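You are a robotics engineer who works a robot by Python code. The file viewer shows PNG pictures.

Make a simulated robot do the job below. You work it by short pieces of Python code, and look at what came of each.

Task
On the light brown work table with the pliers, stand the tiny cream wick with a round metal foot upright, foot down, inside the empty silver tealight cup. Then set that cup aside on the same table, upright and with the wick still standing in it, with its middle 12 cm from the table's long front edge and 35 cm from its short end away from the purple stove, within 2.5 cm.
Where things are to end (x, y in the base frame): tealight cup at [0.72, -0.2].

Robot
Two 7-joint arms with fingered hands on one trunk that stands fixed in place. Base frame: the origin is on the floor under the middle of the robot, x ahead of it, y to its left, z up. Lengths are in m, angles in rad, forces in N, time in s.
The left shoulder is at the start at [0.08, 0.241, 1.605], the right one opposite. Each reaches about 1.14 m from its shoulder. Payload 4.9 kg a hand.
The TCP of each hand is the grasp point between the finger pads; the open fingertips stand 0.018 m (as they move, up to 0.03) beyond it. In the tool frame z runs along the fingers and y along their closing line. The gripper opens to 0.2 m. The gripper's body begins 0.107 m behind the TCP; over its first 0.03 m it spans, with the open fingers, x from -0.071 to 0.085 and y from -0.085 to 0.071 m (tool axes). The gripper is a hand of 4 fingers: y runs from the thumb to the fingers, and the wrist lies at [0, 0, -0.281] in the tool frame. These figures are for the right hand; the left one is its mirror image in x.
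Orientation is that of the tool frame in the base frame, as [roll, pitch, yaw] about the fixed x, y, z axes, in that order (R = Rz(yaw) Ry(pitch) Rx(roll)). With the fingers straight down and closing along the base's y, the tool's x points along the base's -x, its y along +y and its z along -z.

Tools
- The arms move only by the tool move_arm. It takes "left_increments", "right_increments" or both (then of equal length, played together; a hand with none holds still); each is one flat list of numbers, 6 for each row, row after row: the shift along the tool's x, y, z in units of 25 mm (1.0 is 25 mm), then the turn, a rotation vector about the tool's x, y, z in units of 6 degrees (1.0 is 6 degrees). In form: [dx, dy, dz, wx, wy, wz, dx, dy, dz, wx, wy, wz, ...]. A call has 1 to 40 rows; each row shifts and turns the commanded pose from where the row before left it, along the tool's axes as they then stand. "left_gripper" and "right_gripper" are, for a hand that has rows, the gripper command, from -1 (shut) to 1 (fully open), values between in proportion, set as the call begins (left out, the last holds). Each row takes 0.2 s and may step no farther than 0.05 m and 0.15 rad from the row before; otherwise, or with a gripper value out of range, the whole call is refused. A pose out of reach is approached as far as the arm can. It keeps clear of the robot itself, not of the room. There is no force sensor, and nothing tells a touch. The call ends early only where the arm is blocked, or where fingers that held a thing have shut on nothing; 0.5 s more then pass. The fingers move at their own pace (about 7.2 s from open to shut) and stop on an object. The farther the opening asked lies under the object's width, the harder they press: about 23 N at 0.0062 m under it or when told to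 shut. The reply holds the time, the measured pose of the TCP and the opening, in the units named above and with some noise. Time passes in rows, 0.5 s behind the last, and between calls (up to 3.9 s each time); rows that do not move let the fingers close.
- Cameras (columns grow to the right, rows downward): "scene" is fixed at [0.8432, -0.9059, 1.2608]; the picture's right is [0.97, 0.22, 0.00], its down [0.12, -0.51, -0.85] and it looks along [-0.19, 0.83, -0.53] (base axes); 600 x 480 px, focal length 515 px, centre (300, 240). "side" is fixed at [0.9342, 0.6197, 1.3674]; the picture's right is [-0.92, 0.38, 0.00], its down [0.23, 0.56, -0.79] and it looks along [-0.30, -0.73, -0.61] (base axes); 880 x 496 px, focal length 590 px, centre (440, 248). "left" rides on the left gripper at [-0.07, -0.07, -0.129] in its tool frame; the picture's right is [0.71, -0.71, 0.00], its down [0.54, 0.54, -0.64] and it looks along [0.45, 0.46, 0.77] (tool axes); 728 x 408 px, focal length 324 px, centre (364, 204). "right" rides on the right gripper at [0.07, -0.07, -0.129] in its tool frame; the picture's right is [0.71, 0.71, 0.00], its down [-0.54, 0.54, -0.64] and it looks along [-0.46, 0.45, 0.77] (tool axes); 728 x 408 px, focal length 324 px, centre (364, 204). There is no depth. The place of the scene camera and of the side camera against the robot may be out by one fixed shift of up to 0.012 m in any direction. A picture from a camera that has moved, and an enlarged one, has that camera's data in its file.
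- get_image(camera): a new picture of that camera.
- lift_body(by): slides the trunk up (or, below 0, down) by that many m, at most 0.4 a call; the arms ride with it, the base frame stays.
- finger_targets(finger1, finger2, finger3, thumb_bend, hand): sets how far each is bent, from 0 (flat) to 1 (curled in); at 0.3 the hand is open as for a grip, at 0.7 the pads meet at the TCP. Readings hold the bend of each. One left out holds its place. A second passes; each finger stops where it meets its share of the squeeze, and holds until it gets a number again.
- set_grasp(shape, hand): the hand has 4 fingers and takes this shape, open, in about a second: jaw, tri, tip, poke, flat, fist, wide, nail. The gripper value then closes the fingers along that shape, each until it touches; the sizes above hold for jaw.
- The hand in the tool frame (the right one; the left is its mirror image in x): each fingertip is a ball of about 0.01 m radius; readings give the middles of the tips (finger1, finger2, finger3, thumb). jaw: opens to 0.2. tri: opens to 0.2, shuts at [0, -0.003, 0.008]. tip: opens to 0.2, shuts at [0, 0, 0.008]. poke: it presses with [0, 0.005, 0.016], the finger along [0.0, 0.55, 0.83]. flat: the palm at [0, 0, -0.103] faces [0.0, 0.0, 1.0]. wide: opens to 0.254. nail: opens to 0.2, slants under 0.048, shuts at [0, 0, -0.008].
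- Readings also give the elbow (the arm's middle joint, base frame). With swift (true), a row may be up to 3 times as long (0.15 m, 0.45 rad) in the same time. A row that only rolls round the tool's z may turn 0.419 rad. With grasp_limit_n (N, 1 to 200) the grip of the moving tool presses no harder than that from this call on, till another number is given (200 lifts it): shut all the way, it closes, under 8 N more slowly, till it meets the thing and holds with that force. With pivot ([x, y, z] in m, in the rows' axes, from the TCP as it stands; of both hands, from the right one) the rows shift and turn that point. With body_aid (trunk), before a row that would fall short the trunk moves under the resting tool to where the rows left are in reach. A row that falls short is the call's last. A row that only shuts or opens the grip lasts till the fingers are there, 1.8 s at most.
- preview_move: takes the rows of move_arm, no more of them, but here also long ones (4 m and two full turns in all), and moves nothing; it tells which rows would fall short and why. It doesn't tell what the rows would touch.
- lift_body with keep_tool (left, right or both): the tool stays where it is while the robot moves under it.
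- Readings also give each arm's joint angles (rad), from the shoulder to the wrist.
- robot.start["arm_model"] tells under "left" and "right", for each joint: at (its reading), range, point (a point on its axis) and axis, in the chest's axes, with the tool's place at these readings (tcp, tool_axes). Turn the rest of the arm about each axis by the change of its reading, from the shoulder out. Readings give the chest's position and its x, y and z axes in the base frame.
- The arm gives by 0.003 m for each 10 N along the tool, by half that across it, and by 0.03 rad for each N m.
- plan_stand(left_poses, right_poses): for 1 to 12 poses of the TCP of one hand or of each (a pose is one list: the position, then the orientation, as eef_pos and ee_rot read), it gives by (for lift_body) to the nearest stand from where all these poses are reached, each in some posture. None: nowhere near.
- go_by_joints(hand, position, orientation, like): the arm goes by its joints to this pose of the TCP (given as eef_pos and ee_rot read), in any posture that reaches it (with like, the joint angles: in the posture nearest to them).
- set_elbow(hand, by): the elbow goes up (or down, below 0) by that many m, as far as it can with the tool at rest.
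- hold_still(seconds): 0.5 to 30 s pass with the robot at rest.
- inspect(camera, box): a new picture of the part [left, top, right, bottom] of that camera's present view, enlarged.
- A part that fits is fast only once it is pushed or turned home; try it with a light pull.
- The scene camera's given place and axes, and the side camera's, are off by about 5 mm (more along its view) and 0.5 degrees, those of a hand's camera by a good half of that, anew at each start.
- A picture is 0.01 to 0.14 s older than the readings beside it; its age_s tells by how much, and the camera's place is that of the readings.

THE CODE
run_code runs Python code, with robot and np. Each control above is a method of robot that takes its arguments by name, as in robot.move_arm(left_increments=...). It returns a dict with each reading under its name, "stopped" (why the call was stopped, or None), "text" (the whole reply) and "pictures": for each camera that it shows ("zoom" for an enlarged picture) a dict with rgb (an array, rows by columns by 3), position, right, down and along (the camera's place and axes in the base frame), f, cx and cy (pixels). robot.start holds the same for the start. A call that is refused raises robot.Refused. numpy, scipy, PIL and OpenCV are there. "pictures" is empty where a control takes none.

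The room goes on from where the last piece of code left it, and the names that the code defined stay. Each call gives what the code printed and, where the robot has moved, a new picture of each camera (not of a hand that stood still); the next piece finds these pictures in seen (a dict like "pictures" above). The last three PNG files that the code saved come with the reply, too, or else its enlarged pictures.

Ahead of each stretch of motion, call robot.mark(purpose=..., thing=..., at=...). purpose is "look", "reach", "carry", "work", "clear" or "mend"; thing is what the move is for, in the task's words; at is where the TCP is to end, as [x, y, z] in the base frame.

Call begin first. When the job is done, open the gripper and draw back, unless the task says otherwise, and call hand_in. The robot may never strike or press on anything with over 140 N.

Request:
begin()

```text
The code runs in /workdir/runs/start0.
clock: 0.0
left_eef_pos: [0.6055, 0.2474, 1.0141]
left_ee_rot: [3.141, -0.001, -3.141]
left_grip_width: 0.1996
left_shape: jaw
left_bend: [0.3, 0.3, 0.3, 0.3]
left_fingertips: [[-0.1099, -0.0004, 0.0075], [-0.0006, 0.1092, 0.0081], [0.1105, 0.0002, 0.0086], [0.0002, -0.1096, 0.0085]]
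left_joint angles: [0.061, 0.19, -0.054, 1.784, 0.01, -1.972, 1.567]
left_elbow: [0.2057, 0.248, 1.1758]
right_eef_pos: [0.5726, -0.3168, 1.0136]
right_ee_rot: [-3.14, -0.003, 3.141]
right_grip_width: 0.1999
right_shape: jaw
right_bend: [0.3, 0.3, 0.3, 0.3]
right_fingertips: [[0.1087, -0.0001, 0.0079], [-0.0006, 0.1089, 0.0082], [-0.109, -0.0008, 0.0078], [-0.0003, -0.1108, 0.008]]
right_joint angles: [0.454, 0.141, -0.33, 1.855, 0.051, -1.986, -1.677]
right_elbow: [0.1774, -0.2748, 1.1676]
trunk travel left (down, up): [-0.623, 0.217]
chest position: [0.0047, -0.0011, 1.6043]
chest axes: [[1.0, -0.0002, -0.0034], [0.0002, 1.0, 0.0002], [0.0034, -0.0002, 1.0]]
at 0 s; pictures: scene, right, left, side
```

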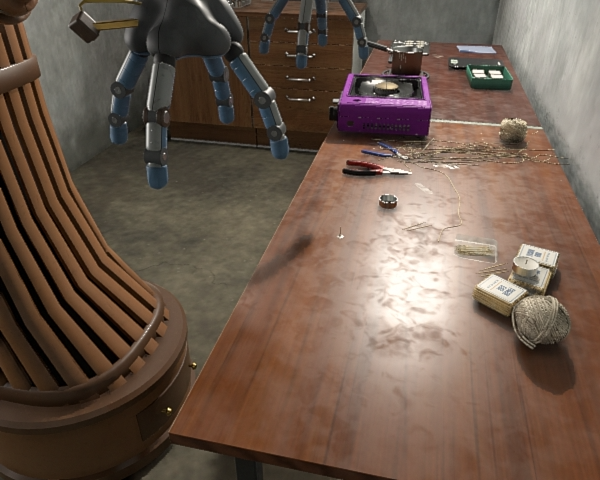

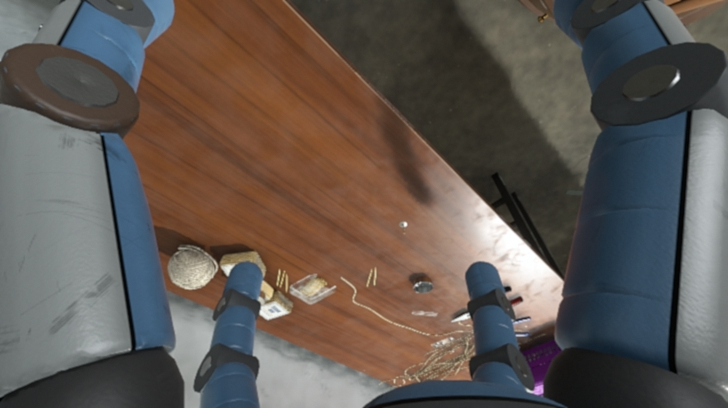

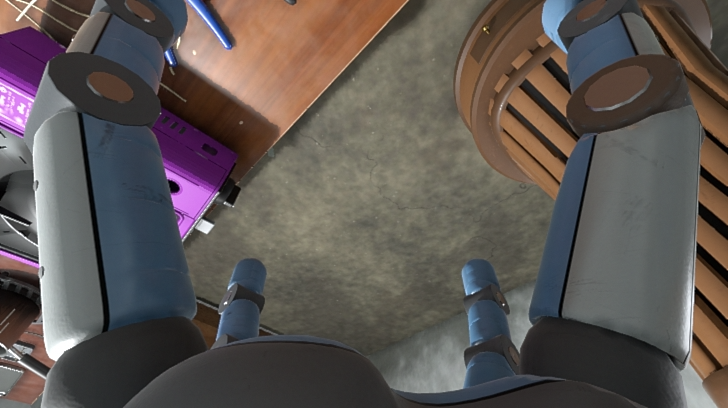

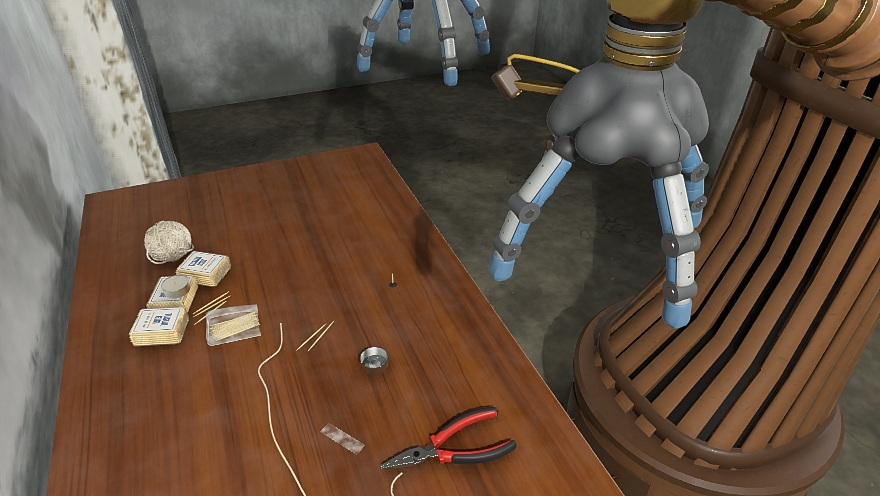

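```python
from PIL import Image
print(robot.start.keys())
print(robot.start['arm_model'])
P=robot.start['pictures']
for k,v in P.items():
    print(k,{a:(b if a!='rgb' else b.shape) for a,b in v.items()})
def save(p,name):
    Image.fromarray(np.asarray(p['rgb']).astype('uint8')).save(name)
Z={}
Z['sw']=robot.inspect(camera='scene',box=[315,210,365,250])['pictures']['zoom']
Z['dw']=robot.inspect(camera='side',box=[360,260,430,300])['pictures']['zoom']
Z['dc']=robot.inspect(camera='side',box=[335,335,415,380])['pictures']['zoom']
for k,v in Z.items():
    print(k,{a:(b if a!='rgb' else b.shape) for a,b in v.items()})
    save(v,k+'.png')
```

```text
dict_keys(['stopped', 'text', 'clock', 'left_eef_pos', 'left_ee_rot', 'left_grip_width', 'left_shape', 'left_bend', 'left_fingertips', 'left_joint angles', 'left_elbow', 'right_eef_pos', 'right_ee_rot', 'right_grip_width', 'right_shape', 'right_bend', 'right_fingertips', 'right_joint angles', 'right_elbow', 'trunk travel left (down, up)', 'chest position', 'chest axes', 'pictures', 'arm_model'])
{'left': {'at': [0.06056, 0.19042, -0.05411, 1.78442, 0.01117, -1.97205, 1.56748], 'range': [[-1.8675, 1.8675], [-1.15192, 2.16421], [-2.56563, 2.56563], [0.03491, 2.56563], [-2.86234, 2.86234], [-2.00713, 2.00713], [-3.00197, 3.00197]], 'point': [[0.0741, 0.2414, 0.1107], [0.0745, 0.2413, 0.0003], [0.1003, 0.2428, -0.1313], [0.2011, 0.2466, -0.4305], [0.3388, 0.2474, -0.4162], [0.5965, 0.2482, -0.305], [0.597, 0.2482, -0.375]], 'axis': [[-0.0034, 0.0002, 1.0], [0.0605, -0.9982, 0.0004], [-0.1923, -0.0112, 0.9813], [0.0074, -0.9999, -0.01], [-0.9182, -0.0028, -0.3961], [0.003, -1.0, 0.0003], [-0.0059, 0.0002, 1.0]], 'slides': [False, False, False, False, False, False, False], 'tcp': [0.5982, 0.2482, -0.5857], 'tool_axes': [[-1.0, 0.0003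, -0.0059], [0.0003, 1.0, -0.0002], [0.0059, -0.0002, -1.0]]}, 'right': {'at': [0.45396, 0.1405, -0.33057, 1.85494, 0.04992, -1.98531, -1.67691], 'range': [[-1.8675, 1.8675], [-1.15192, 2.16421], [-2.56563, 2.56563], [0.03491, 2.56563], [-2.86234, 2.86234], [-2.00713, 2.00713], [-3.00197, 3.00197]], 'point': [[0.0741, -0.2405, 0.1108], [0.0745, -0.2406, 0.0005], [0.0918, -0.2488, -0.1323], [0.173, -0.2731, -0.4365], [0.3095, -0.2897, -0.4204], [0.5643, -0.3169, -0.3059], [0.5647, -0.3169, -0.3759]], 'axis': [[0.0034, -0.0002, -1.0], [-0.4385, -0.8987, -0.0013], [0.1293, -0.0617, -0.9897], [-0.1261, -0.991, 0.0453], [0.9078, -0.0969, 0.4079], [-0.106, -0.9944, -0.0003], [0.0057, -0.0003, -1.0]], 'slides': [False, False, False, False, False, False, False], 'tcp': [0.5659, -0.317, -0.5866], 'tool_axes': [[-1.0, 0.0, -0.0057], [0.0, 1.0, -0.0003], [0.0057, -0.0003, -1.0]]}}
scene {'position': array([ 0.8432, -0.9059,  1.2608]), 'right': array([0.9745, 0.2246, 0.    ]), 'down': array([ 0.1185, -0.5143, -0.8494]), 'along': array([-0.1908,  0.8277, -0.5278]), 'f': 514.9, 'cx': 300.0, 'cy': 240.0, 'age_s': 0.05, 'rgb': (480, 600, 3)}
right {'position': array([ 0.5024, -0.385 ,  1.1428]), 'right': array([-7.070e-01,  7.072e-01, -6.000e-04]), 'down': array([0.5413, 0.5416, 0.6431]), 'along': array([ 0.4552,  0.4544, -0.7658]), 'f': 323.7, 'cx': 364.0, 'cy': 204.0, 'age_s': 0.031, 'rgb': (408, 728, 3)}
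left {'position': array([0.6747, 0.1774, 1.1435]), 'right': array([-7.070e-01, -7.072e-01, -2.000e-04]), 'down': array([-0.5401,  0.5398,  0.6457]), 'along': array([-0.4565,  0.4566, -0.7636]), 'f': 323.7, 'cx': 364.0, 'cy': 204.0, 'age_s': 0.026, 'rgb': (408, 728, 3)}
side {'position': array([0.9342, 0.6197, 1.3674]), 'right': array([-0.9243,  0.3817,  0.    ]), 'down': array([ 0.2326,  0.5632, -0.7929]), 'along': array([-0.3027, -0.7329, -0.6094]), 'f': 589.6, 'cx': 440.0, 'cy': 248.0, 'age_s': 0.045, 'rgb': (496, 880, 3)}
sw {'position': array([ 0.8432, -0.9059,  1.2608]), 'right': array([0.9745, 0.2246, 0.    ]), 'down': array([ 0.1185, -0.5143, -0.8494]), 'along': array([-0.1908,  0.8277, -0.5278]), 'f': 6178.9, 'cx': -180.0, 'cy': 360.0, 'age_s': 0.05, 'rgb': (480, 600, 3)}
dw {'position': array([0.9342, 0.6197, 1.3674]), 'right': array([-0.9243,  0.3817,  0.    ]), 'down': array([ 0.2326,  0.5632, -0.7929]), 'along': array([-0.3027, -0.7329, -0.6094]), 'f': 7310.5, 'cx': 998.0, 'cy': -148.8, 'age_s': 0.045, 'rgb': (496, 880, 3)}
dc {'position': array([0.9342, 0.6197, 1.3674]), 'right': array([-0.9243,  0.3817,  0.    ]), 'down': array([ 0.2326,  0.5632, -0.7929]), 'along': array([-0.3027, -0.7329, -0.6094]), 'f': 6485.1, 'cx': 1155.0, 'cy': -956.5, 'age_s': 0.045, 'rgb': (496, 880, 3)}
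at 0 s; pictures: sw.png, dw.png, dc.png
```

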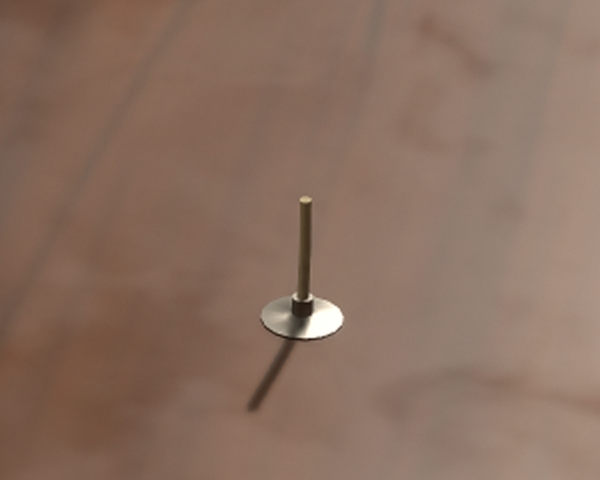

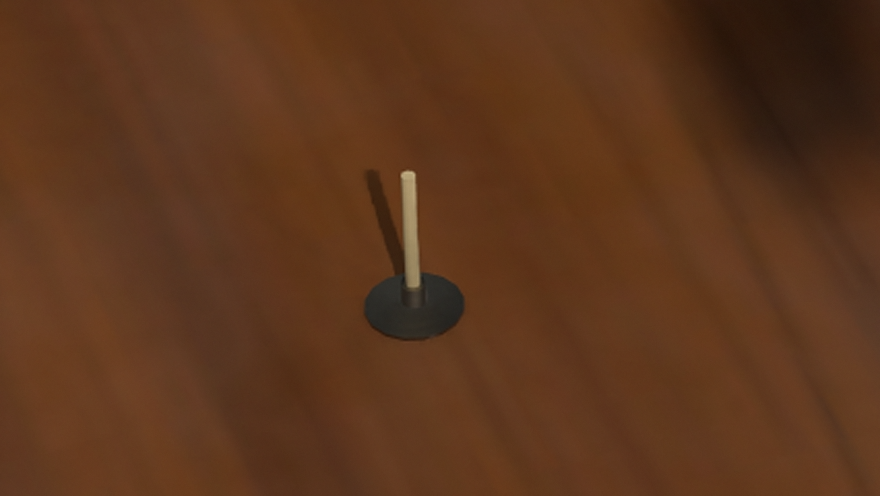

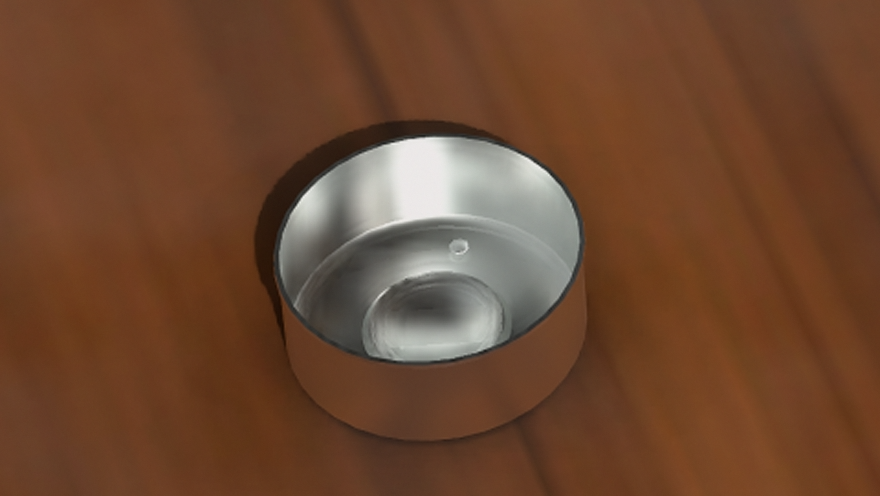

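```python
Z['sc']=robot.inspect(camera='scene',box=[363,181,413,221])['pictures']['zoom']
Z['rw']=robot.inspect(camera='right',box=[374,208,434,242])['pictures']['zoom']
Z['rc']=robot.inspect(camera='right',box=[392,267,452,301])['pictures']['zoom']
for k in ['sc','rw','rc']:
    v=Z[k]
    print(k,{a:(b if a!='rgb' else b.shape) for a,b in v.items()})
    save(v,k+'.png')
```

```text
sc {'position': array([ 0.8432, -0.9059,  1.2608]), 'right': array([0.9745, 0.2246, 0.    ]), 'down': array([ 0.1185, -0.5143, -0.8494]), 'along': array([-0.1908,  0.8277, -0.5278]), 'f': 6178.9, 'cx': -756.0, 'cy': 708.0, 'age_s': 0.05, 'rgb': (480, 600, 3)}
rw {'position': array([ 0.5024, -0.385 ,  1.1428]), 'right': array([-7.070e-01,  7.072e-01, -6.000e-04]), 'down': array([0.5413, 0.5416, 0.6431]), 'along': array([ 0.4552,  0.4544, -0.7658]), 'f': 3884.1, 'cx': -116.0, 'cy': -48.0, 'age_s': 0.031, 'rgb': (408, 728, 3)}
rc {'position': array([ 0.5024, -0.385 ,  1.1428]), 'right': array([-7.070e-01,  7.072e-01, -6.000e-04]), 'down': array([0.5413, 0.5416, 0.6431]), 'along': array([ 0.4552,  0.4544, -0.7658]), 'f': 3884.1, 'cx': -332.0, 'cy': -756.0, 'age_s': 0.031, 'rgb': (408, 728, 3)}
at 0 s; pictures: sc.png, rw.png, rc.png
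```

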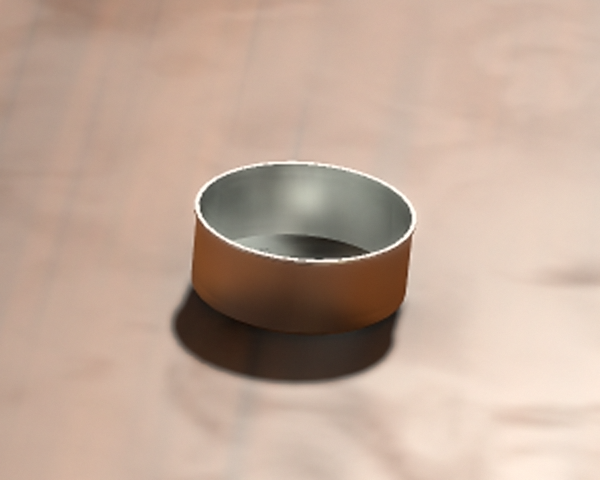

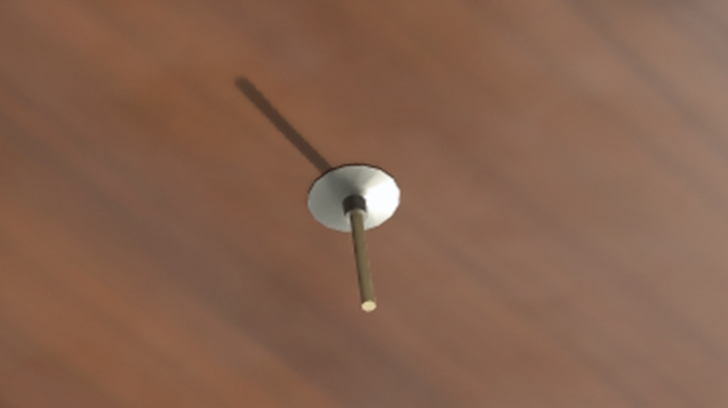

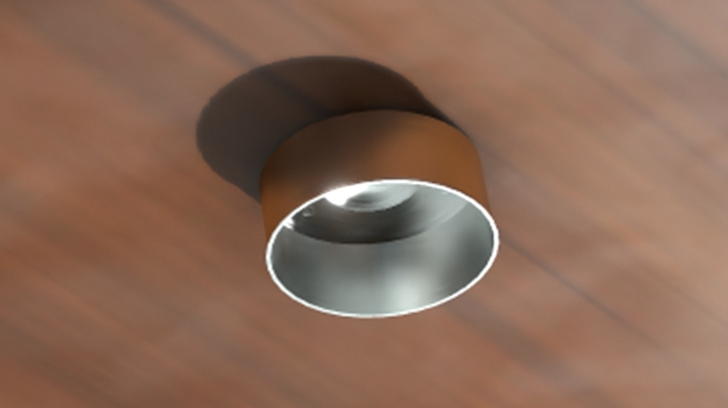

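```python
def ray(p,u,v):
    d=np.array(p['along'])+np.array(p['right'])*(u-p['cx'])/p['f']+np.array(p['down'])*(v-p['cy'])/p['f']
    return np.array(p['position']),d/np.linalg.norm(d)
def proj(p,X):
    d=np.array(X)-p['position']
    z=d@p['along']
    return np.array([p['cx']+p['f']*(d@p['right'])/z,p['cy']+p['f']*(d@p['down'])/z])
def tri(rays):
    A=np.zeros((3,3));b=np.zeros(3)
    for o,d in rays:
        M=np.eye(3)-np.outer(d,d);A+=M;b+=M@o
    X=np.linalg.solve(A,b)
    return X,[np.round((np.eye(3)-np.outer(d,d))@(o-X),4) for o,d in rays]
def onz(p,u,v,z):
    o,d=ray(p,u,v);return o+d*(z-o[2])/d[2]
np.set_printoptions(precision=4,suppress=True,linewidth=150)
obs={'foot':[('sw',302.5,318),('dw',414.5,305.5),('rw',354,198)],
'top':[('sw',305.5,199.5),('dw',408,174.5),('rw',368.5,305.5)],
'rim':[('sc',306,211.5),('dc',429.5,249.5),('rc',382,248.5)]}
for k,o in obs.items():
    R=[ray(Z[n],u,v) for n,u,v in o]
    print(k,tri(R))
    for i,j in [(0,1),(0,2),(1,2)]:
        print('   ',i,j,tri([R[i],R[j]]))
X=tri([ray(Z[n],u,v) for n,u,v in obs['foot']])[0]
C=tri([ray(Z[n],u,v) for n,u,v in obs['rim']])[0]
for n,w,Q in [('sw',84,X),('dw',100,X),('rw',93,X),('sw',13,X),('dw',15,X),('sc',223,C),('dc',309,C),('rc',233,C)]:
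    print(n,w*((Q-Z[n]['position'])@Z[n]['along'])/Z[n]['f'])
```

```text
foot (array([ 0.7286, -0.0682,  0.7439]), [array([0.0005, 0.0008, 0.0012]), array([ 0.0027, -0.0011,  0.0003]), array([-0.0032,  0.0003, -0.0015])])
    0 1 (array([ 0.7304, -0.0685,  0.7454]), [array([-0.0012,  0.    ,  0.0003]), array([ 0.0012, -0.    , -0.0003])])
    0 2 (array([ 0.7276, -0.0653,  0.7418]), [array([0.0011, 0.001 , 0.0014]), array([-0.0011, -0.001 , -0.0014])])
    1 2 (array([ 0.7282, -0.0691,  0.7428]), [array([ 0.0028, -0.0013,  0.0005]), array([-0.0028,  0.0013, -0.0005])])
top (array([ 0.7283, -0.0685,  0.7658]), [array([0.0004, 0.0008, 0.0013]), array([ 0.0027, -0.0011,  0.0003]), array([-0.0031,  0.0003, -0.0016])])
    0 1 (array([ 0.73  , -0.0686,  0.7673]), [array([-0.0012,  0.    ,  0.0004]), array([ 0.0012, -0.    , -0.0004])])
    0 2 (array([ 0.7272, -0.0658,  0.764 ]), [array([0.001 , 0.001 , 0.0015]), array([-0.001 , -0.001 , -0.0015])])
    1 2 (array([ 0.728 , -0.0694,  0.7647]), [array([ 0.0027, -0.0013,  0.0005]), array([-0.0027,  0.0013, -0.0005])])
rim (array([0.8062, 0.0819, 0.7585]), [array([0.0012, 0.0009, 0.0017]), array([ 0.0026, -0.0013,  0.0007]), array([-0.0038,  0.0004, -0.0024])])
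    0 1 (array([0.8083, 0.0817, 0.7606]), [array([-0.0008,  0.    ,  0.0001]), array([ 0.0008, -0.    , -0.0001])])
    0 2 (array([0.8062, 0.0875, 0.755 ]), [array([0.0011, 0.0012, 0.0023]), array([-0.0011, -0.0012, -0.0023])])
    1 2 (array([0.8054, 0.0806, 0.7569]), [array([ 0.0031, -0.0014,  0.0006]), array([-0.0031,  0.0014, -0.0006])])
sw 0.013431459569702873
dw 0.012945273296386573
rw 0.01322549625677099
sw 0.0020786782667397306
dw 0.001941790994457986
sc 0.039330435456090246
dc 0.03830839929599266
rc 0.038679290622995605
at 0 s; pictures: none, as the robot has not moved
```

```python
Z['f1']=robot.inspect(camera='scene',box=[90,40,300,208])['pictures']['zoom']
Z['f2']=robot.inspect(camera='side',box=[330,0,510,101])['pictures']['zoom']
Z['f3']=robot.inspect(camera='side',box=[460,190,720,337])['pictures']['zoom']
for k in ['f1','f2','f3']:
    save(Z[k],k+'.png')
```

```text
at 0 s; pictures: f1.png, f2.png, f3.png
```

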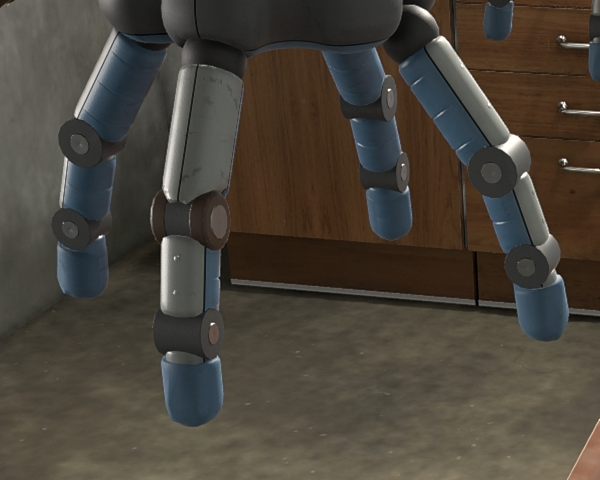

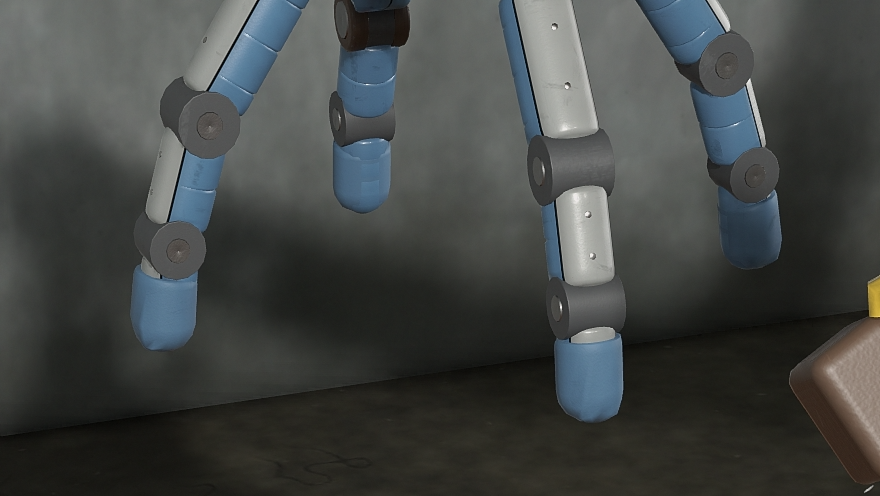

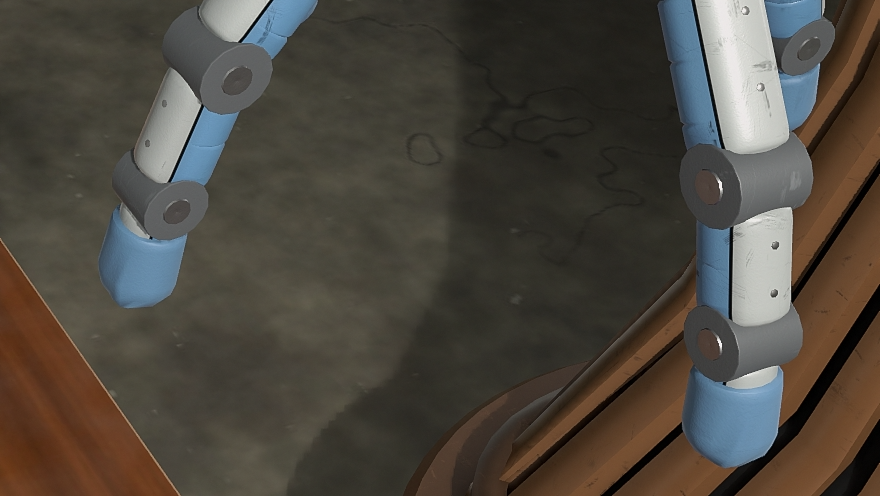

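```python
Z['f4']=robot.inspect(camera='right',box=[425,250,545,317])['pictures']['zoom']
Z['f5']=robot.inspect(camera='scene',box=[245,115,310,167])['pictures']['zoom']
Z['f6']=robot.inspect(camera='scene',box=[195,85,260,137])['pictures']['zoom']
for k in ['f4','f5','f6']:
    save(Z[k],k+'.png')
```

```text
at 0 s; pictures: f4.png, f5.png, f6.png
```

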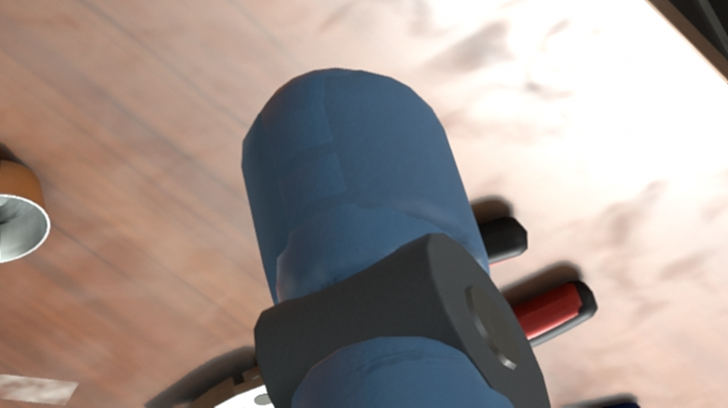

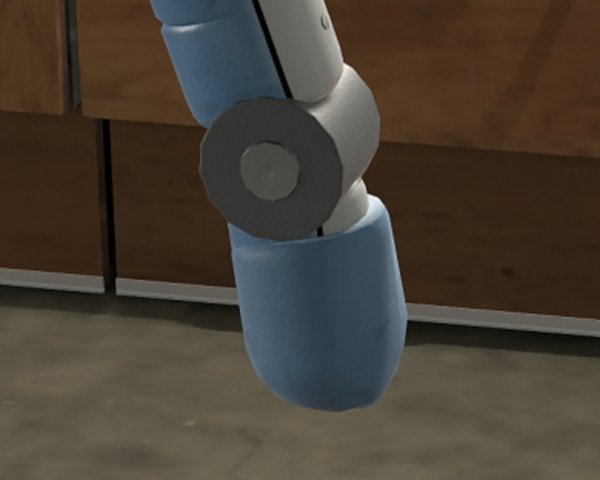

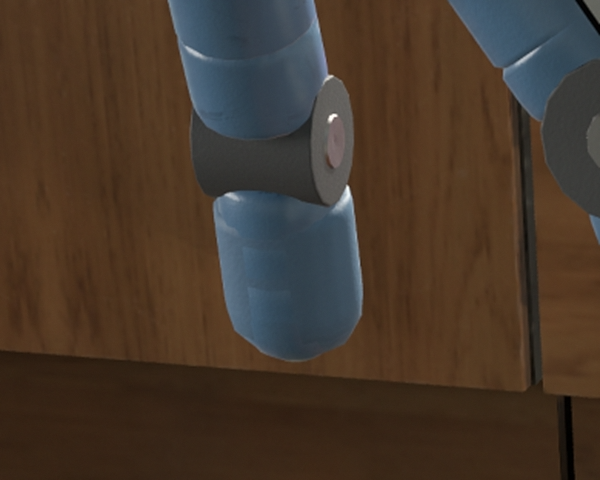

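```python
from scipy.optimize import least_squares
from scipy.spatial.transform import Rotation as Rot, Slerp
import cv2
def circ(p,c,r,n=720):
    t=np.linspace(0,2*np.pi,n)
    Q=np.c_[c[0]+r*np.cos(t),c[1]+r*np.sin(t),np.full(n,c[2])]-p['position']
    z=Q@p['along']
    return np.c_[p['cx']+p['f']*(Q@p['right'])/z,p['cy']+p['f']*(Q@p['down'])/z]
for n,u,v,bot in [('sc',306,211.5,333),('dc',429.5,249.5,441),('rc',382,248.5,110)]:
    c=onz(Z[n],u,v,C[2])
    e=circ(Z[n],c,0.0193); print(n,c,e.min(0),e.max(0))
    for h in [0.013,0.014,0.015,0.016,0.017]:
        e=circ(Z[n],c-[0,0,h],0.019); print('   ',h,e[:,1].min().round(1),e[:,1].max().round(1),bot)
zt=0.743
print('corner',tri([ray(P['scene'],170,433),ray(P['side'],378,143)]))
for n,u,v,l in [('scene',170,433,'corner'),('scene',320,150,'front'),('scene',420,477,'end'),('side',378,143,'corner'),('side',620,494,'front'),('side',86,194,'back corner'),('right',287,0,'front'),('right',560,275,'front'),('scene',475,298,'box'),('scene',403,230,'sticks'),('side',333,321,'sticks'),('side',495,412,'pliers'),('side',382,466,'pliers tip')]:
    print(n,l,onz(P[n],u,v,zt))
```

```text
sc [0.8073 0.0862 0.7585] [195.8292 162.1984] [416.3524 262.4798]
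    0.013 227.4 327.4 333
    0.014 232.4 332.5 333
    0.015 237.3 337.5 333
    0.016 242.2 342.5 333
    0.017 247.1 347.5 333
dc [0.8087 0.0799 0.7585] [273.3567 133.9204] [585.7239 369.4333]
    0.013 206.0 438.2 441
    0.014 211.3 443.6 441
    0.015 216.7 448.9 441
    0.016 222.0 454.3 441
    0.017 227.4 459.7 441
rc [0.8006 0.0794 0.7585] [264.2572 176.8196] [499.8088 317.0533]
    0.013 112.6 251.0 110
    0.014 107.6 246.0 110
    0.015 102.7 241.1 110
    0.016 97.8 236.2 110
    0.017 92.9 231.3 110
corner (array([ 0.6027, -0.5505,  0.7404]), [array([-0.0007,  0.    ,  0.0003]), array([ 0.0007, -0.    , -0.0003])])
scene corner [ 0.6031 -0.5521  0.743 ]
scene front [0.6061 0.3586 0.743 ]
scene end [ 0.8944 -0.5433  0.743 ]
side corner [ 0.6049 -0.545   0.743 ]
side front [0.6102 0.3664 0.743 ]
side back corner [ 1.2029 -0.5594  0.743 ]
right front [ 0.5988 -0.4038  0.743 ]
right front [0.5957 0.2555 0.743 ]
scene box [ 0.9709 -0.2032  0.743 ]
scene sticks [ 0.8451 -0.0121  0.743 ]
side sticks [ 0.8405 -0.0266  0.743 ]
side pliers [0.6903 0.213  0.743 ]
side pliers tip [0.8472 0.2308 0.743 ]
at 0 s; pictures: none, as the robot has not moved
```

```python
last=robot.start
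def pose(r=None):
    r=r or last
    return np.array(r['right_eef_pos']),Rot.from_euler('xyz',r['right_ee_rot'])
def Rdown(az):
    a=np.radians(az)
    x=np.array([np.cos(a),np.sin(a),0]);z=np.array([0,0,-1.]);y=np.cross(z,x)
    return Rot.from_matrix(np.c_[x,y,z])
def rows_from(p0,R0,poses):
    rows=[];p,R=p0,R0
    for q,S in poses:
        rows+=list(R.inv().apply(q-p)/0.025)+list((R.inv()*S).as_rotvec()/np.radians(6))
        p,R=q,S
    return [float(a) for a in rows]
def ease(n):
    t=np.arange(1,n+1)/n
    return 0.5-0.5*np.cos(np.pi*t)
def line(p0,R0,p1,R1,n):
    sl=Slerp([0,1],Rot.concatenate([R0,R1]))
    return [(p0+(np.array(p1)-p0)*s,sl(min(s,1))) for s in ease(n)]
def g(w): return float(w/0.1-1)
def show(r):
    for k in ['stopped','clock','right_eef_pos','right_ee_rot','right_grip_width','right_shape','right_bend','right_fingertips','right_joint angles','chest position']:
        print(k,r.get(k))
RG=Rdown(118)
p0,R0=pose()
hover=np.array([0.7275,-0.0685,0.812])
rows=rows_from(p0,R0,line(p0,R0,hover,RG,20))
print(robot.preview_move(right_increments=rows)['text'])
e=list(RG.as_euler('xyz'))
print(robot.plan_stand(right_poses=[[0.7275,-0.0685,0.77]+e,[0.806,0.082,0.76]+e,[0.72,-0.2,0.76]+e])['text'])
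rr=rows_from(p0,R0,[(hover,RG),(np.array([0.7275,-0.0685,0.77]),RG),(np.array([0.806,0.082,0.80]),RG),(np.array([0.806,0.082,0.76]),RG),(np.array([0.72,-0.2,0.76]),RG)])
print(robot.preview_move(right_increments=rr)['text'])
```

```text
every row is in reach
right fingertips at the last pose, as now bent (base frame): [[0.676, 0.028, 0.806], [0.824, -0.017, 0.807], [0.779, -0.165, 0.806], [0.63, -0.12, 0.806]]
by: -0.5
right hand would fall short: row 2, 3, 4, 5 (row 2: the arm is stretched; short by 0.005 m and 0.0 rad; another posture of the arm reaches the last pose; with body_aid the robot looks for a place from which the rows are in reach)
right fingertips at the last pose, as now bent (base frame): [[0.669, -0.104, 0.754], [0.816, -0.149, 0.754], [0.771, -0.296, 0.754], [0.623, -0.252, 0.754]]
at 0 s; pictures: scene, side
```

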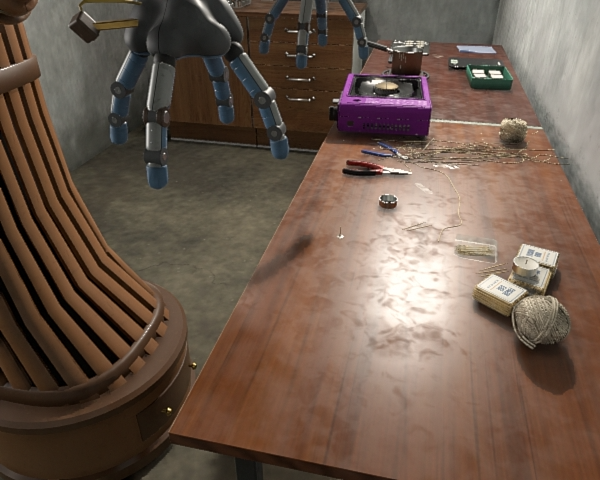

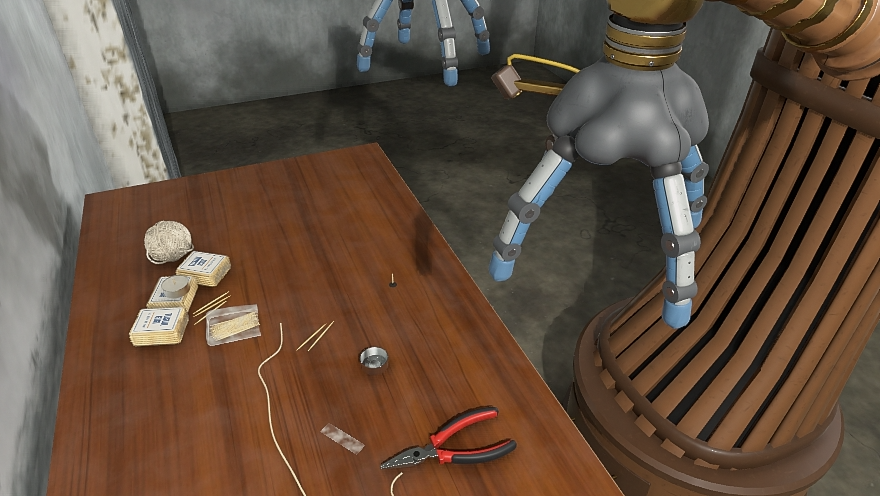

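```python
for d in [0.25,0.3,0.35]:
    up=np.array([0,0,d])
    rr=rows_from(p0,R0,[(hover+up,RG),(np.array([0.7275,-0.0685,0.77])+up,RG),(np.array([0.806,0.082,0.80])+up,RG),(np.array([0.81,0.085,0.76])+up,RG),(np.array([0.72,-0.2,0.76])+up,RG)])
    print(d,robot.preview_move(right_increments=rr)['text'].split('\n')[0])
    upr=[0,0,-d/0.025/20,0,0,0]*20
    print('  L up',robot.preview_move(left_increments=upr)['text'].split('\n')[0])
    print('  R up',robot.preview_move(right_increments=upr)['text'].split('\n')[0])
```

```text
0.25 every row is in reach
  L up every row is in reach
  R up every row is in reach
0.3 every row is in reach
  L up every row is in reach
  R up every row is in reach
0.35 every row is in reach
  L up every row is in reach
  R up every row is in reach
at 0 s; pictures: scene, side
```

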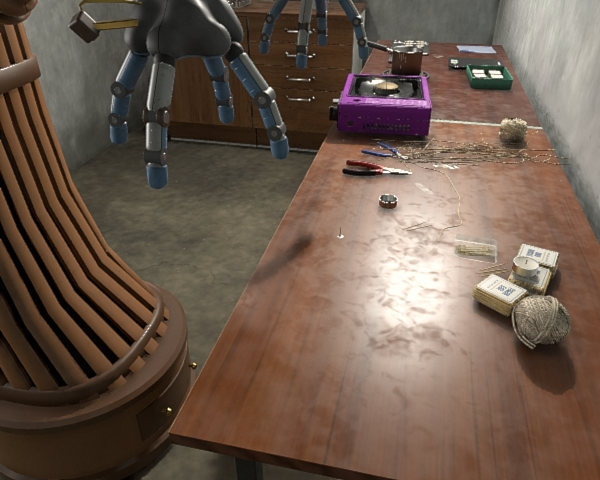

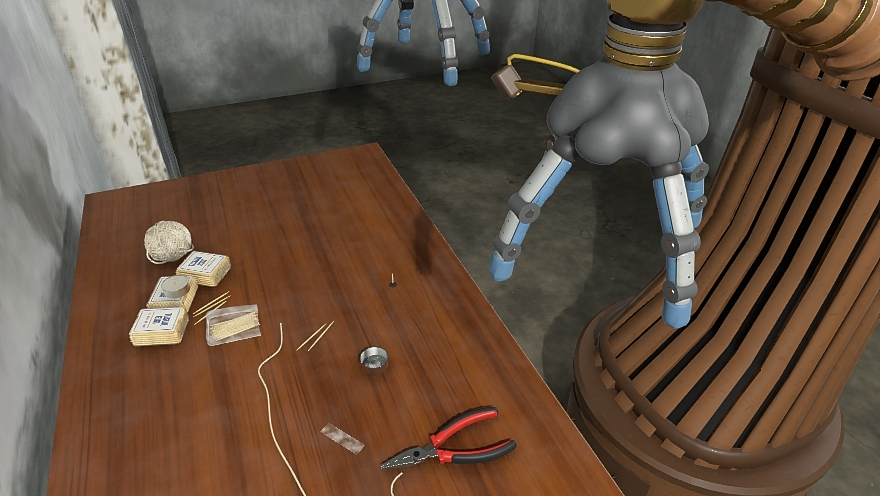

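```python
robot.mark(purpose='reach',thing='tiny cream wick',at=[0.7275,-0.0685,0.772])
last=robot.lift_body(by=-0.3,keep_tool='both')
print(last['text'])
if not last['stopped']:
    last=robot.set_grasp(shape='tip',hand='right')
    show(last)
```

```text
clock: 0.8
left_eef_pos: [0.606, 0.2459, 1.0154]
left_ee_rot: [3.141, -0.001, -3.141]
left_grip_width: 0.1996
left_shape: jaw
left_bend: [0.3, 0.3, 0.3, 0.3]
left_fingertips: [[-0.1099, -0.0004, 0.0075], [-0.0006, 0.1092, 0.0081], [0.1105, 0.0002, 0.0086], [0.0002, -0.1096, 0.0085]]
left_joint angles: [0.059, 0.197, -0.052, 1.801, 0.01, -1.995, 1.567]
left_elbow: [0.2098, 0.2474, 1.1673]
left hand out of reach, approached as far as the arm can: row 1
right_eef_pos: [0.5729, -0.3174, 1.0157]
right_ee_rot: [-3.14, -0.003, 3.141]
right_grip_width: 0.1999
right_shape: jaw
right_bend: [0.3, 0.3, 0.3, 0.3]
right_fingertips: [[0.1087, -0.0001, 0.0079], [-0.0006, 0.1089, 0.0082], [-0.109, -0.0008, 0.0078], [-0.0003, -0.1108, 0.008]]
right_joint angles: [0.454, 0.148, -0.333, 1.871, 0.054, -2.009, -1.672]
right_elbow: [0.1772, -0.2717, 1.1594]
trunk travel left (down, up): [-0.611, 0.229]
chest position: [0.0054, -0.0001, 1.5959]
chest axes: [[1.0, 0.0, -0.0036], [0.0, 1.0, 0.0002], [0.0036, -0.0002, 1.0]]
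stopped None
clock 1.7
right_eef_pos [0.5726, -0.3174, 1.0152]
right_ee_rot [-3.14, -0.003, 3.141]
right_grip_width 0.1999
right_shape tip
right_bend [0.0, 0.3, 0.0, 0.3]
right_fingertips [[0.1431, 0.0001, -0.0112], [-0.0006, 0.1089, 0.0082], [-0.1435, 0.0002, -0.0111], [-0.0003, -0.1108, 0.008]]
right_joint angles [0.454, 0.148, -0.333, 1.871, 0.054, -2.009, -1.674]
chest position [0.0051, -0.0001, 1.596]
at 2 s; pictures: scene, side
```

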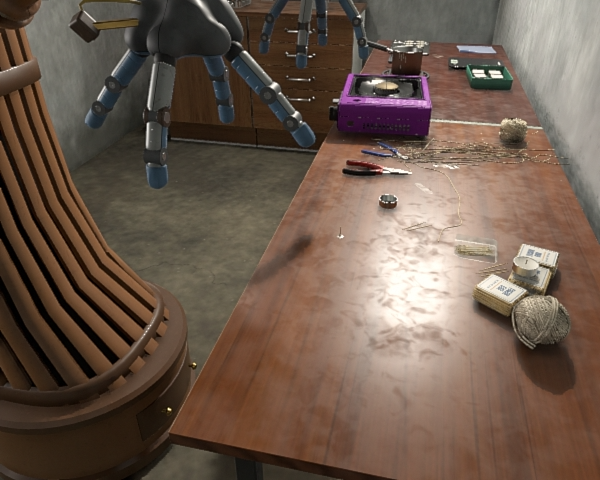

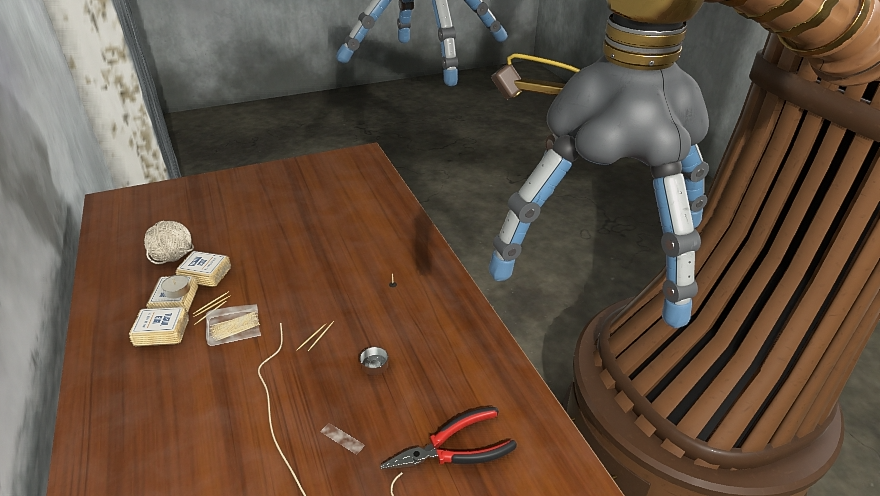

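```python
robot.mark(purpose='reach',thing='tiny cream wick',at=[0.7275,-0.0685,0.772])
last=robot.set_elbow(hand='left',by=0.16)
print(last['left_elbow'],last['left_joint angles'],last['left_eef_pos'],last['stopped'])
p0,R0=pose()
hover=np.array([0.7275,-0.0685,0.815])
rows=rows_from(p0,R0,line(p0,R0,hover,RG,20))
last=robot.move_arm(right_increments=rows,right_gripper=g(0.016))
print(last['text'])
```

```text
[0.2975, 0.5282, 1.327] [1.037, 0.946, -1.751, 1.806, 0.92, -1.567, 2.398] [0.6049, 0.2491, 1.014] None
clock: 10.8
left_eef_pos: [0.605, 0.2495, 1.0139]
left_ee_rot: [-3.14, -0.001, -3.141]
left_grip_width: 0.1996
left_shape: jaw
left_bend: [0.3, 0.3, 0.3, 0.3]
left_fingertips: [[-0.1099, -0.0004, 0.0075], [-0.0006, 0.1092, 0.0081], [0.1105, 0.0002, 0.0086], [0.0002, -0.1096, 0.0085]]
left_joint angles: [1.04, 0.942, -1.749, 1.808, 0.92, -1.567, 2.396]
left_elbow: [0.2936, 0.5294, 1.327]
right_eef_pos: [0.7275, -0.0703, 0.8174]
right_ee_rot: [3.141, 0.004, 2.061]
right_grip_width: 0.0155
right_shape: tip
right_bend: [0.0, 0.67, 0.0, 0.67]
right_fingertips: [[0.1455, -0.0006, -0.0126], [0.0002, 0.0171, 0.0078], [-0.1459, -0.0006, -0.0128], [0.0006, -0.0173, 0.0081]]
right_joint angles: [-0.126, 0.567, -0.295, 0.785, 0.157, -1.332, -0.15]
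right_elbow: [0.3506, -0.1976, 1.2372]
right joints allow a turn about the tool's z of: [3.316, -2.967]
trunk travel left (down, up): [-0.611, 0.229]
chest position: [0.0076, 0.0026, 1.5913]
chest axes: [[1.0, 0.0, -0.0046], [0.0, 1.0, -0.0014], [0.0046, 0.0014, 1.0]]
at 11 s; pictures: scene, right, side
```

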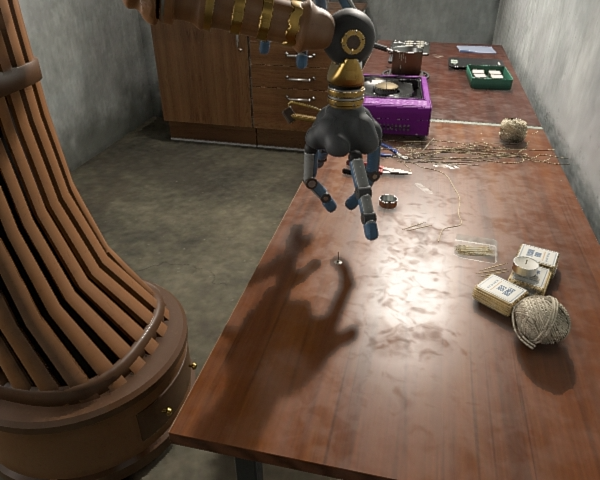

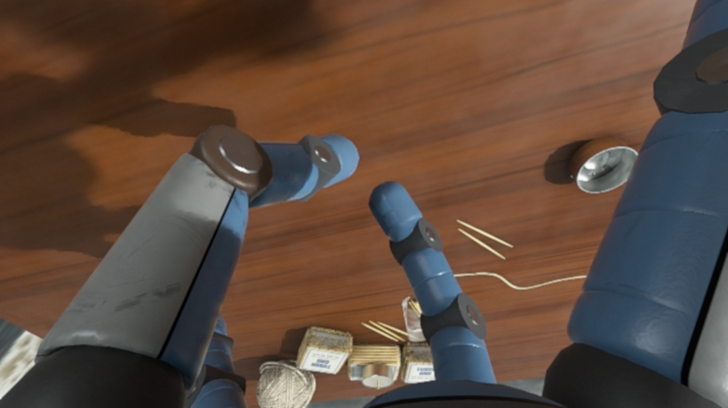

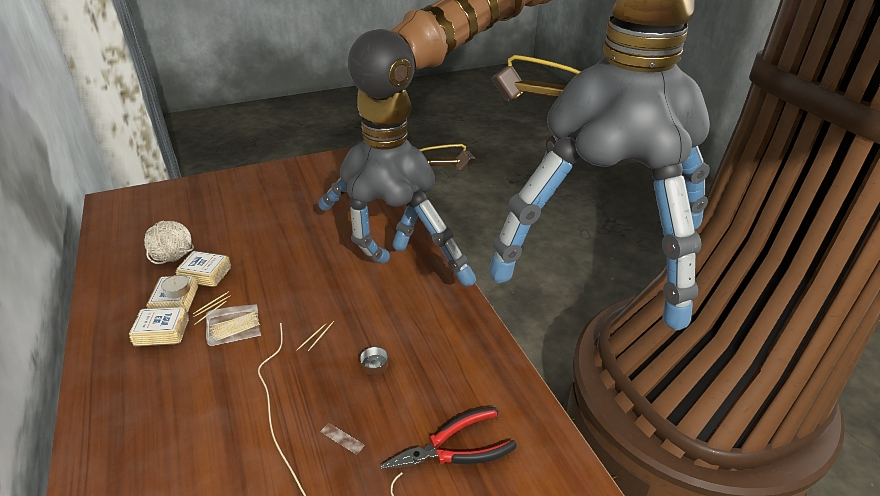

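```python
Z['a1']=robot.inspect(camera='scene',box=[285,185,395,273])['pictures']['zoom']
Z['a2']=robot.inspect(camera='side',box=[330,205,500,301])['pictures']['zoom']
Z['a3']=robot.inspect(camera='right',box=[0,0,480,269])['pictures']['zoom']
for k in ['a1','a2','a3']:
    save(Z[k],k+'.png')
print([proj(Z[k],X) for k in ['a1','a2','a3']])
W=onz(seen['scene'],339,261,0.745);print(W,[proj(Z[k],W) for k in ['a1','a2','a3']])
```

```text
[array([299.1803, 284.7581]), array([335.6512, 412.3523]), array([557.0364, 187.2259])]
[ 0.7403 -0.1505  0.745 ] [array([294.4413, 414.5853]), array([220.3687, 266.7107]), array([403.3537, 253.8632])]
at 11 s; pictures: a1.png, a2.png, a3.png
```

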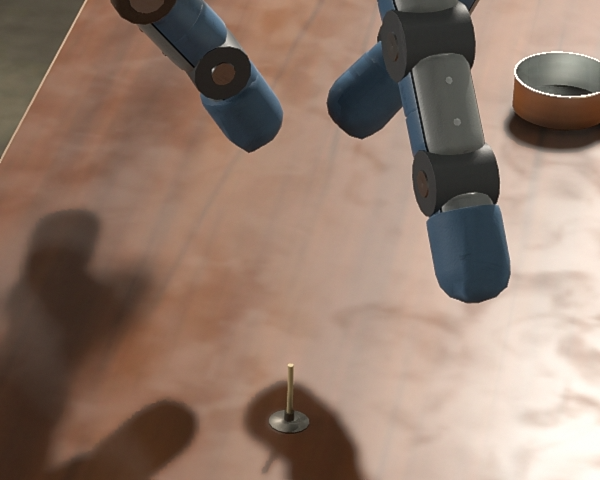

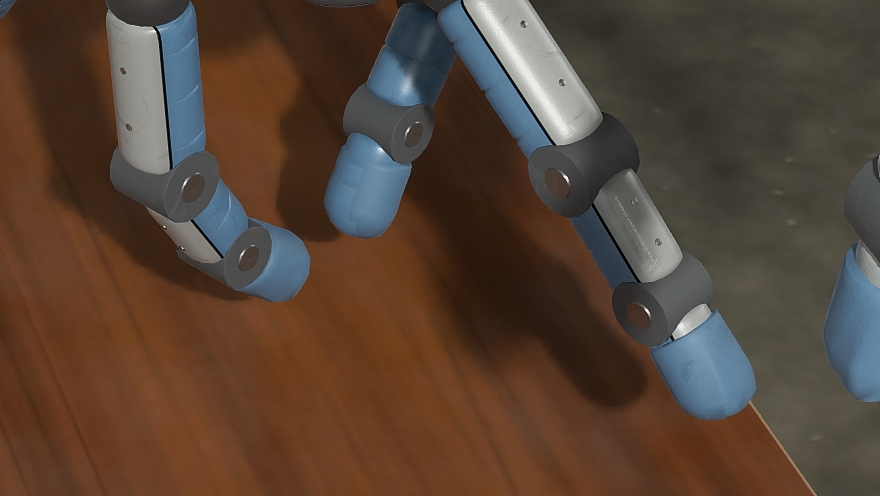

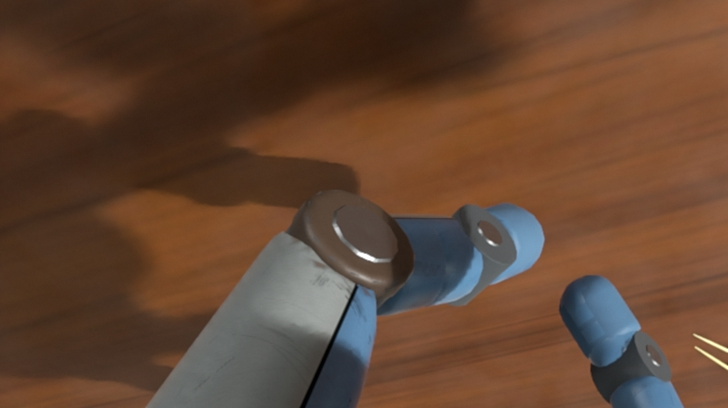

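```python
Z['b0']=robot.inspect(camera='scene',box=[314,238,364,278])['pictures']['zoom']
robot.mark(purpose='reach',thing='tiny cream wick',at=[0.74,-0.152,0.772])
last=robot.lift_body(by=-0.27,keep_tool='both')
print(last['text'])
Z['b1']=robot.inspect(camera='scene',box=[314,238,364,278])['pictures']['zoom']
for k in ['b0','b1']:
    save(Z[k],k+'.png')
```

```text
clock: 15.2
left_eef_pos: [0.6053, 0.2483, 1.0163]
left_ee_rot: [3.141, -0.001, -3.141]
left_grip_width: 0.1996
left_shape: jaw
left_bend: [0.3, 0.3, 0.3, 0.3]
left_fingertips: [[-0.1099, -0.0004, 0.0075], [-0.0006, 0.1092, 0.0081], [0.1105, 0.0002, 0.0086], [0.0002, -0.1096, 0.0085]]
left_joint angles: [0.948, 1.196, -1.36, 2.042, 1.312, -1.918, 2.58]
left_elbow: [0.3583, 0.5576, 1.169]
right_eef_pos: [0.7266, -0.0705, 0.8181]
right_ee_rot: [-3.141, 0.004, 2.064]
right_grip_width: 0.0155
right_shape: tip
right_bend: [0.0, 0.67, 0.0, 0.67]
right_fingertips: [[0.1455, -0.0006, -0.0126], [0.0002, 0.0171, 0.0078], [-0.1459, -0.0006, -0.0128], [0.0006, -0.0173, 0.0081]]
right_joint angles: [-0.059, 0.572, -0.302, 1.447, 0.173, -1.988, -0.105]
right_elbow: [0.355, -0.2139, 0.9696]
trunk travel left (down, up): [-0.341, 0.499]
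chest position: [0.0057, 0.001, 1.3245]
chest axes: [[1.0, 0.0, -0.0048], [0.0, 1.0, -0.0014], [0.0048, 0.0014, 1.0]]
at 15 s; pictures: scene, side, b0.png, b1.png
```

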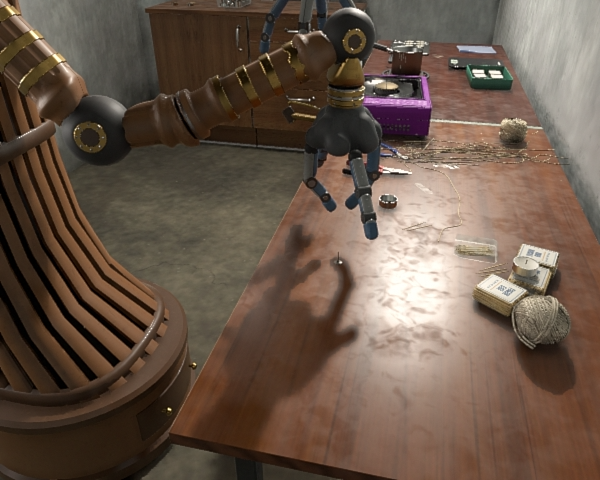

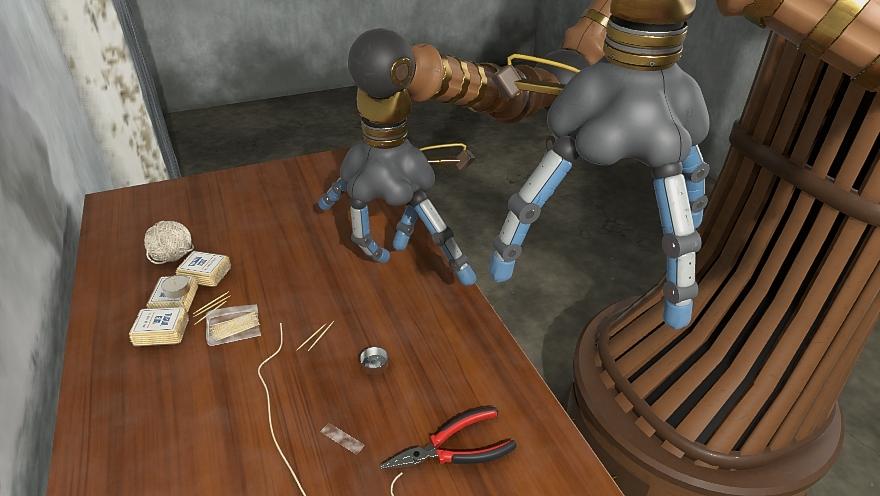

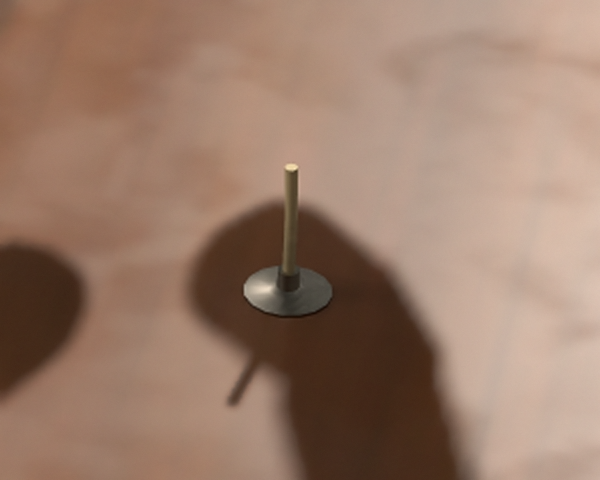

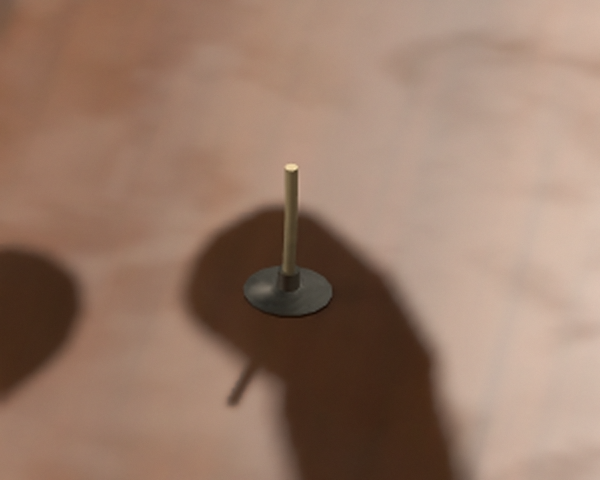

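```python
from PIL import ImageDraw
def tips(r=None):
    r=r or last
    p,R=pose(r)
    return p+R.apply(np.array(r['right_fingertips']))
def zoom_at(cam,Xp,halfw):
    full=robot.get_image(camera=cam)['pictures'][cam]
    H,Wd=full['rgb'].shape[:2]
    u,v=proj(full,Xp)
    hh=halfw*H/Wd
    r=robot.inspect(camera=cam,box=[int(round(u-halfw)),int(round(v-hh)),int(round(u+halfw)),int(round(v+hh))])
    return r['pictures']['zoom']
def overlay(p,name,balls=(),pts=(),rad=0.01):
    im=Image.fromarray(np.asarray(p['rgb']).astype('uint8'));d=ImageDraw.Draw(im)
    for b in balls:
        u,v=proj(p,b);r=rad*p['f']/((b-p['position'])@p['along'])
        d.ellipse([u-r,v-r,u+r,v+r],outline=(255,255,0));d.ellipse([u-1,v-1,u+1,v+1],fill=(255,255,0))
        print(name,round(u,1),round(v,1),round(r,1))
    for b in pts:
        u,v=proj(p,b);d.ellipse([u-2,v-2,u+2,v+2],fill=(255,0,0))
    im.save(name)
T=tips();mid=(T[1]+T[3])/2;print(T,mid)
Z['c1']=zoom_at('scene',mid,25);Z['c2']=zoom_at('side',mid,42);Z['c3']=zoom_at('right',mid,100)
for k in ['c1','c2','c3']: overlay(Z[k],k+'.png',balls=[T[1],T[3]])
print(robot.get_image(camera='right').keys())
```

```text
[[ 0.6572  0.0574  0.8301]
 [ 0.7416 -0.0623  0.8103]
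 [ 0.7951 -0.1992  0.8315]
 [ 0.7111 -0.0782  0.81  ]] [ 0.7263 -0.0702  0.8101]
c1.png 404.9 226.9 64.7
c1.png 192.5 255.2 65.2
c2.png 355.9 299.7 68.8
c2.png 517.4 191.2 67.2
c3.png 443.3 271.1 66.8
c3.png 274.4 129.8 73.3
dict_keys(['stopped', 'text', 'taken', 'pictures'])
at 15 s; pictures: c1.png, c2.png, c3.png
```

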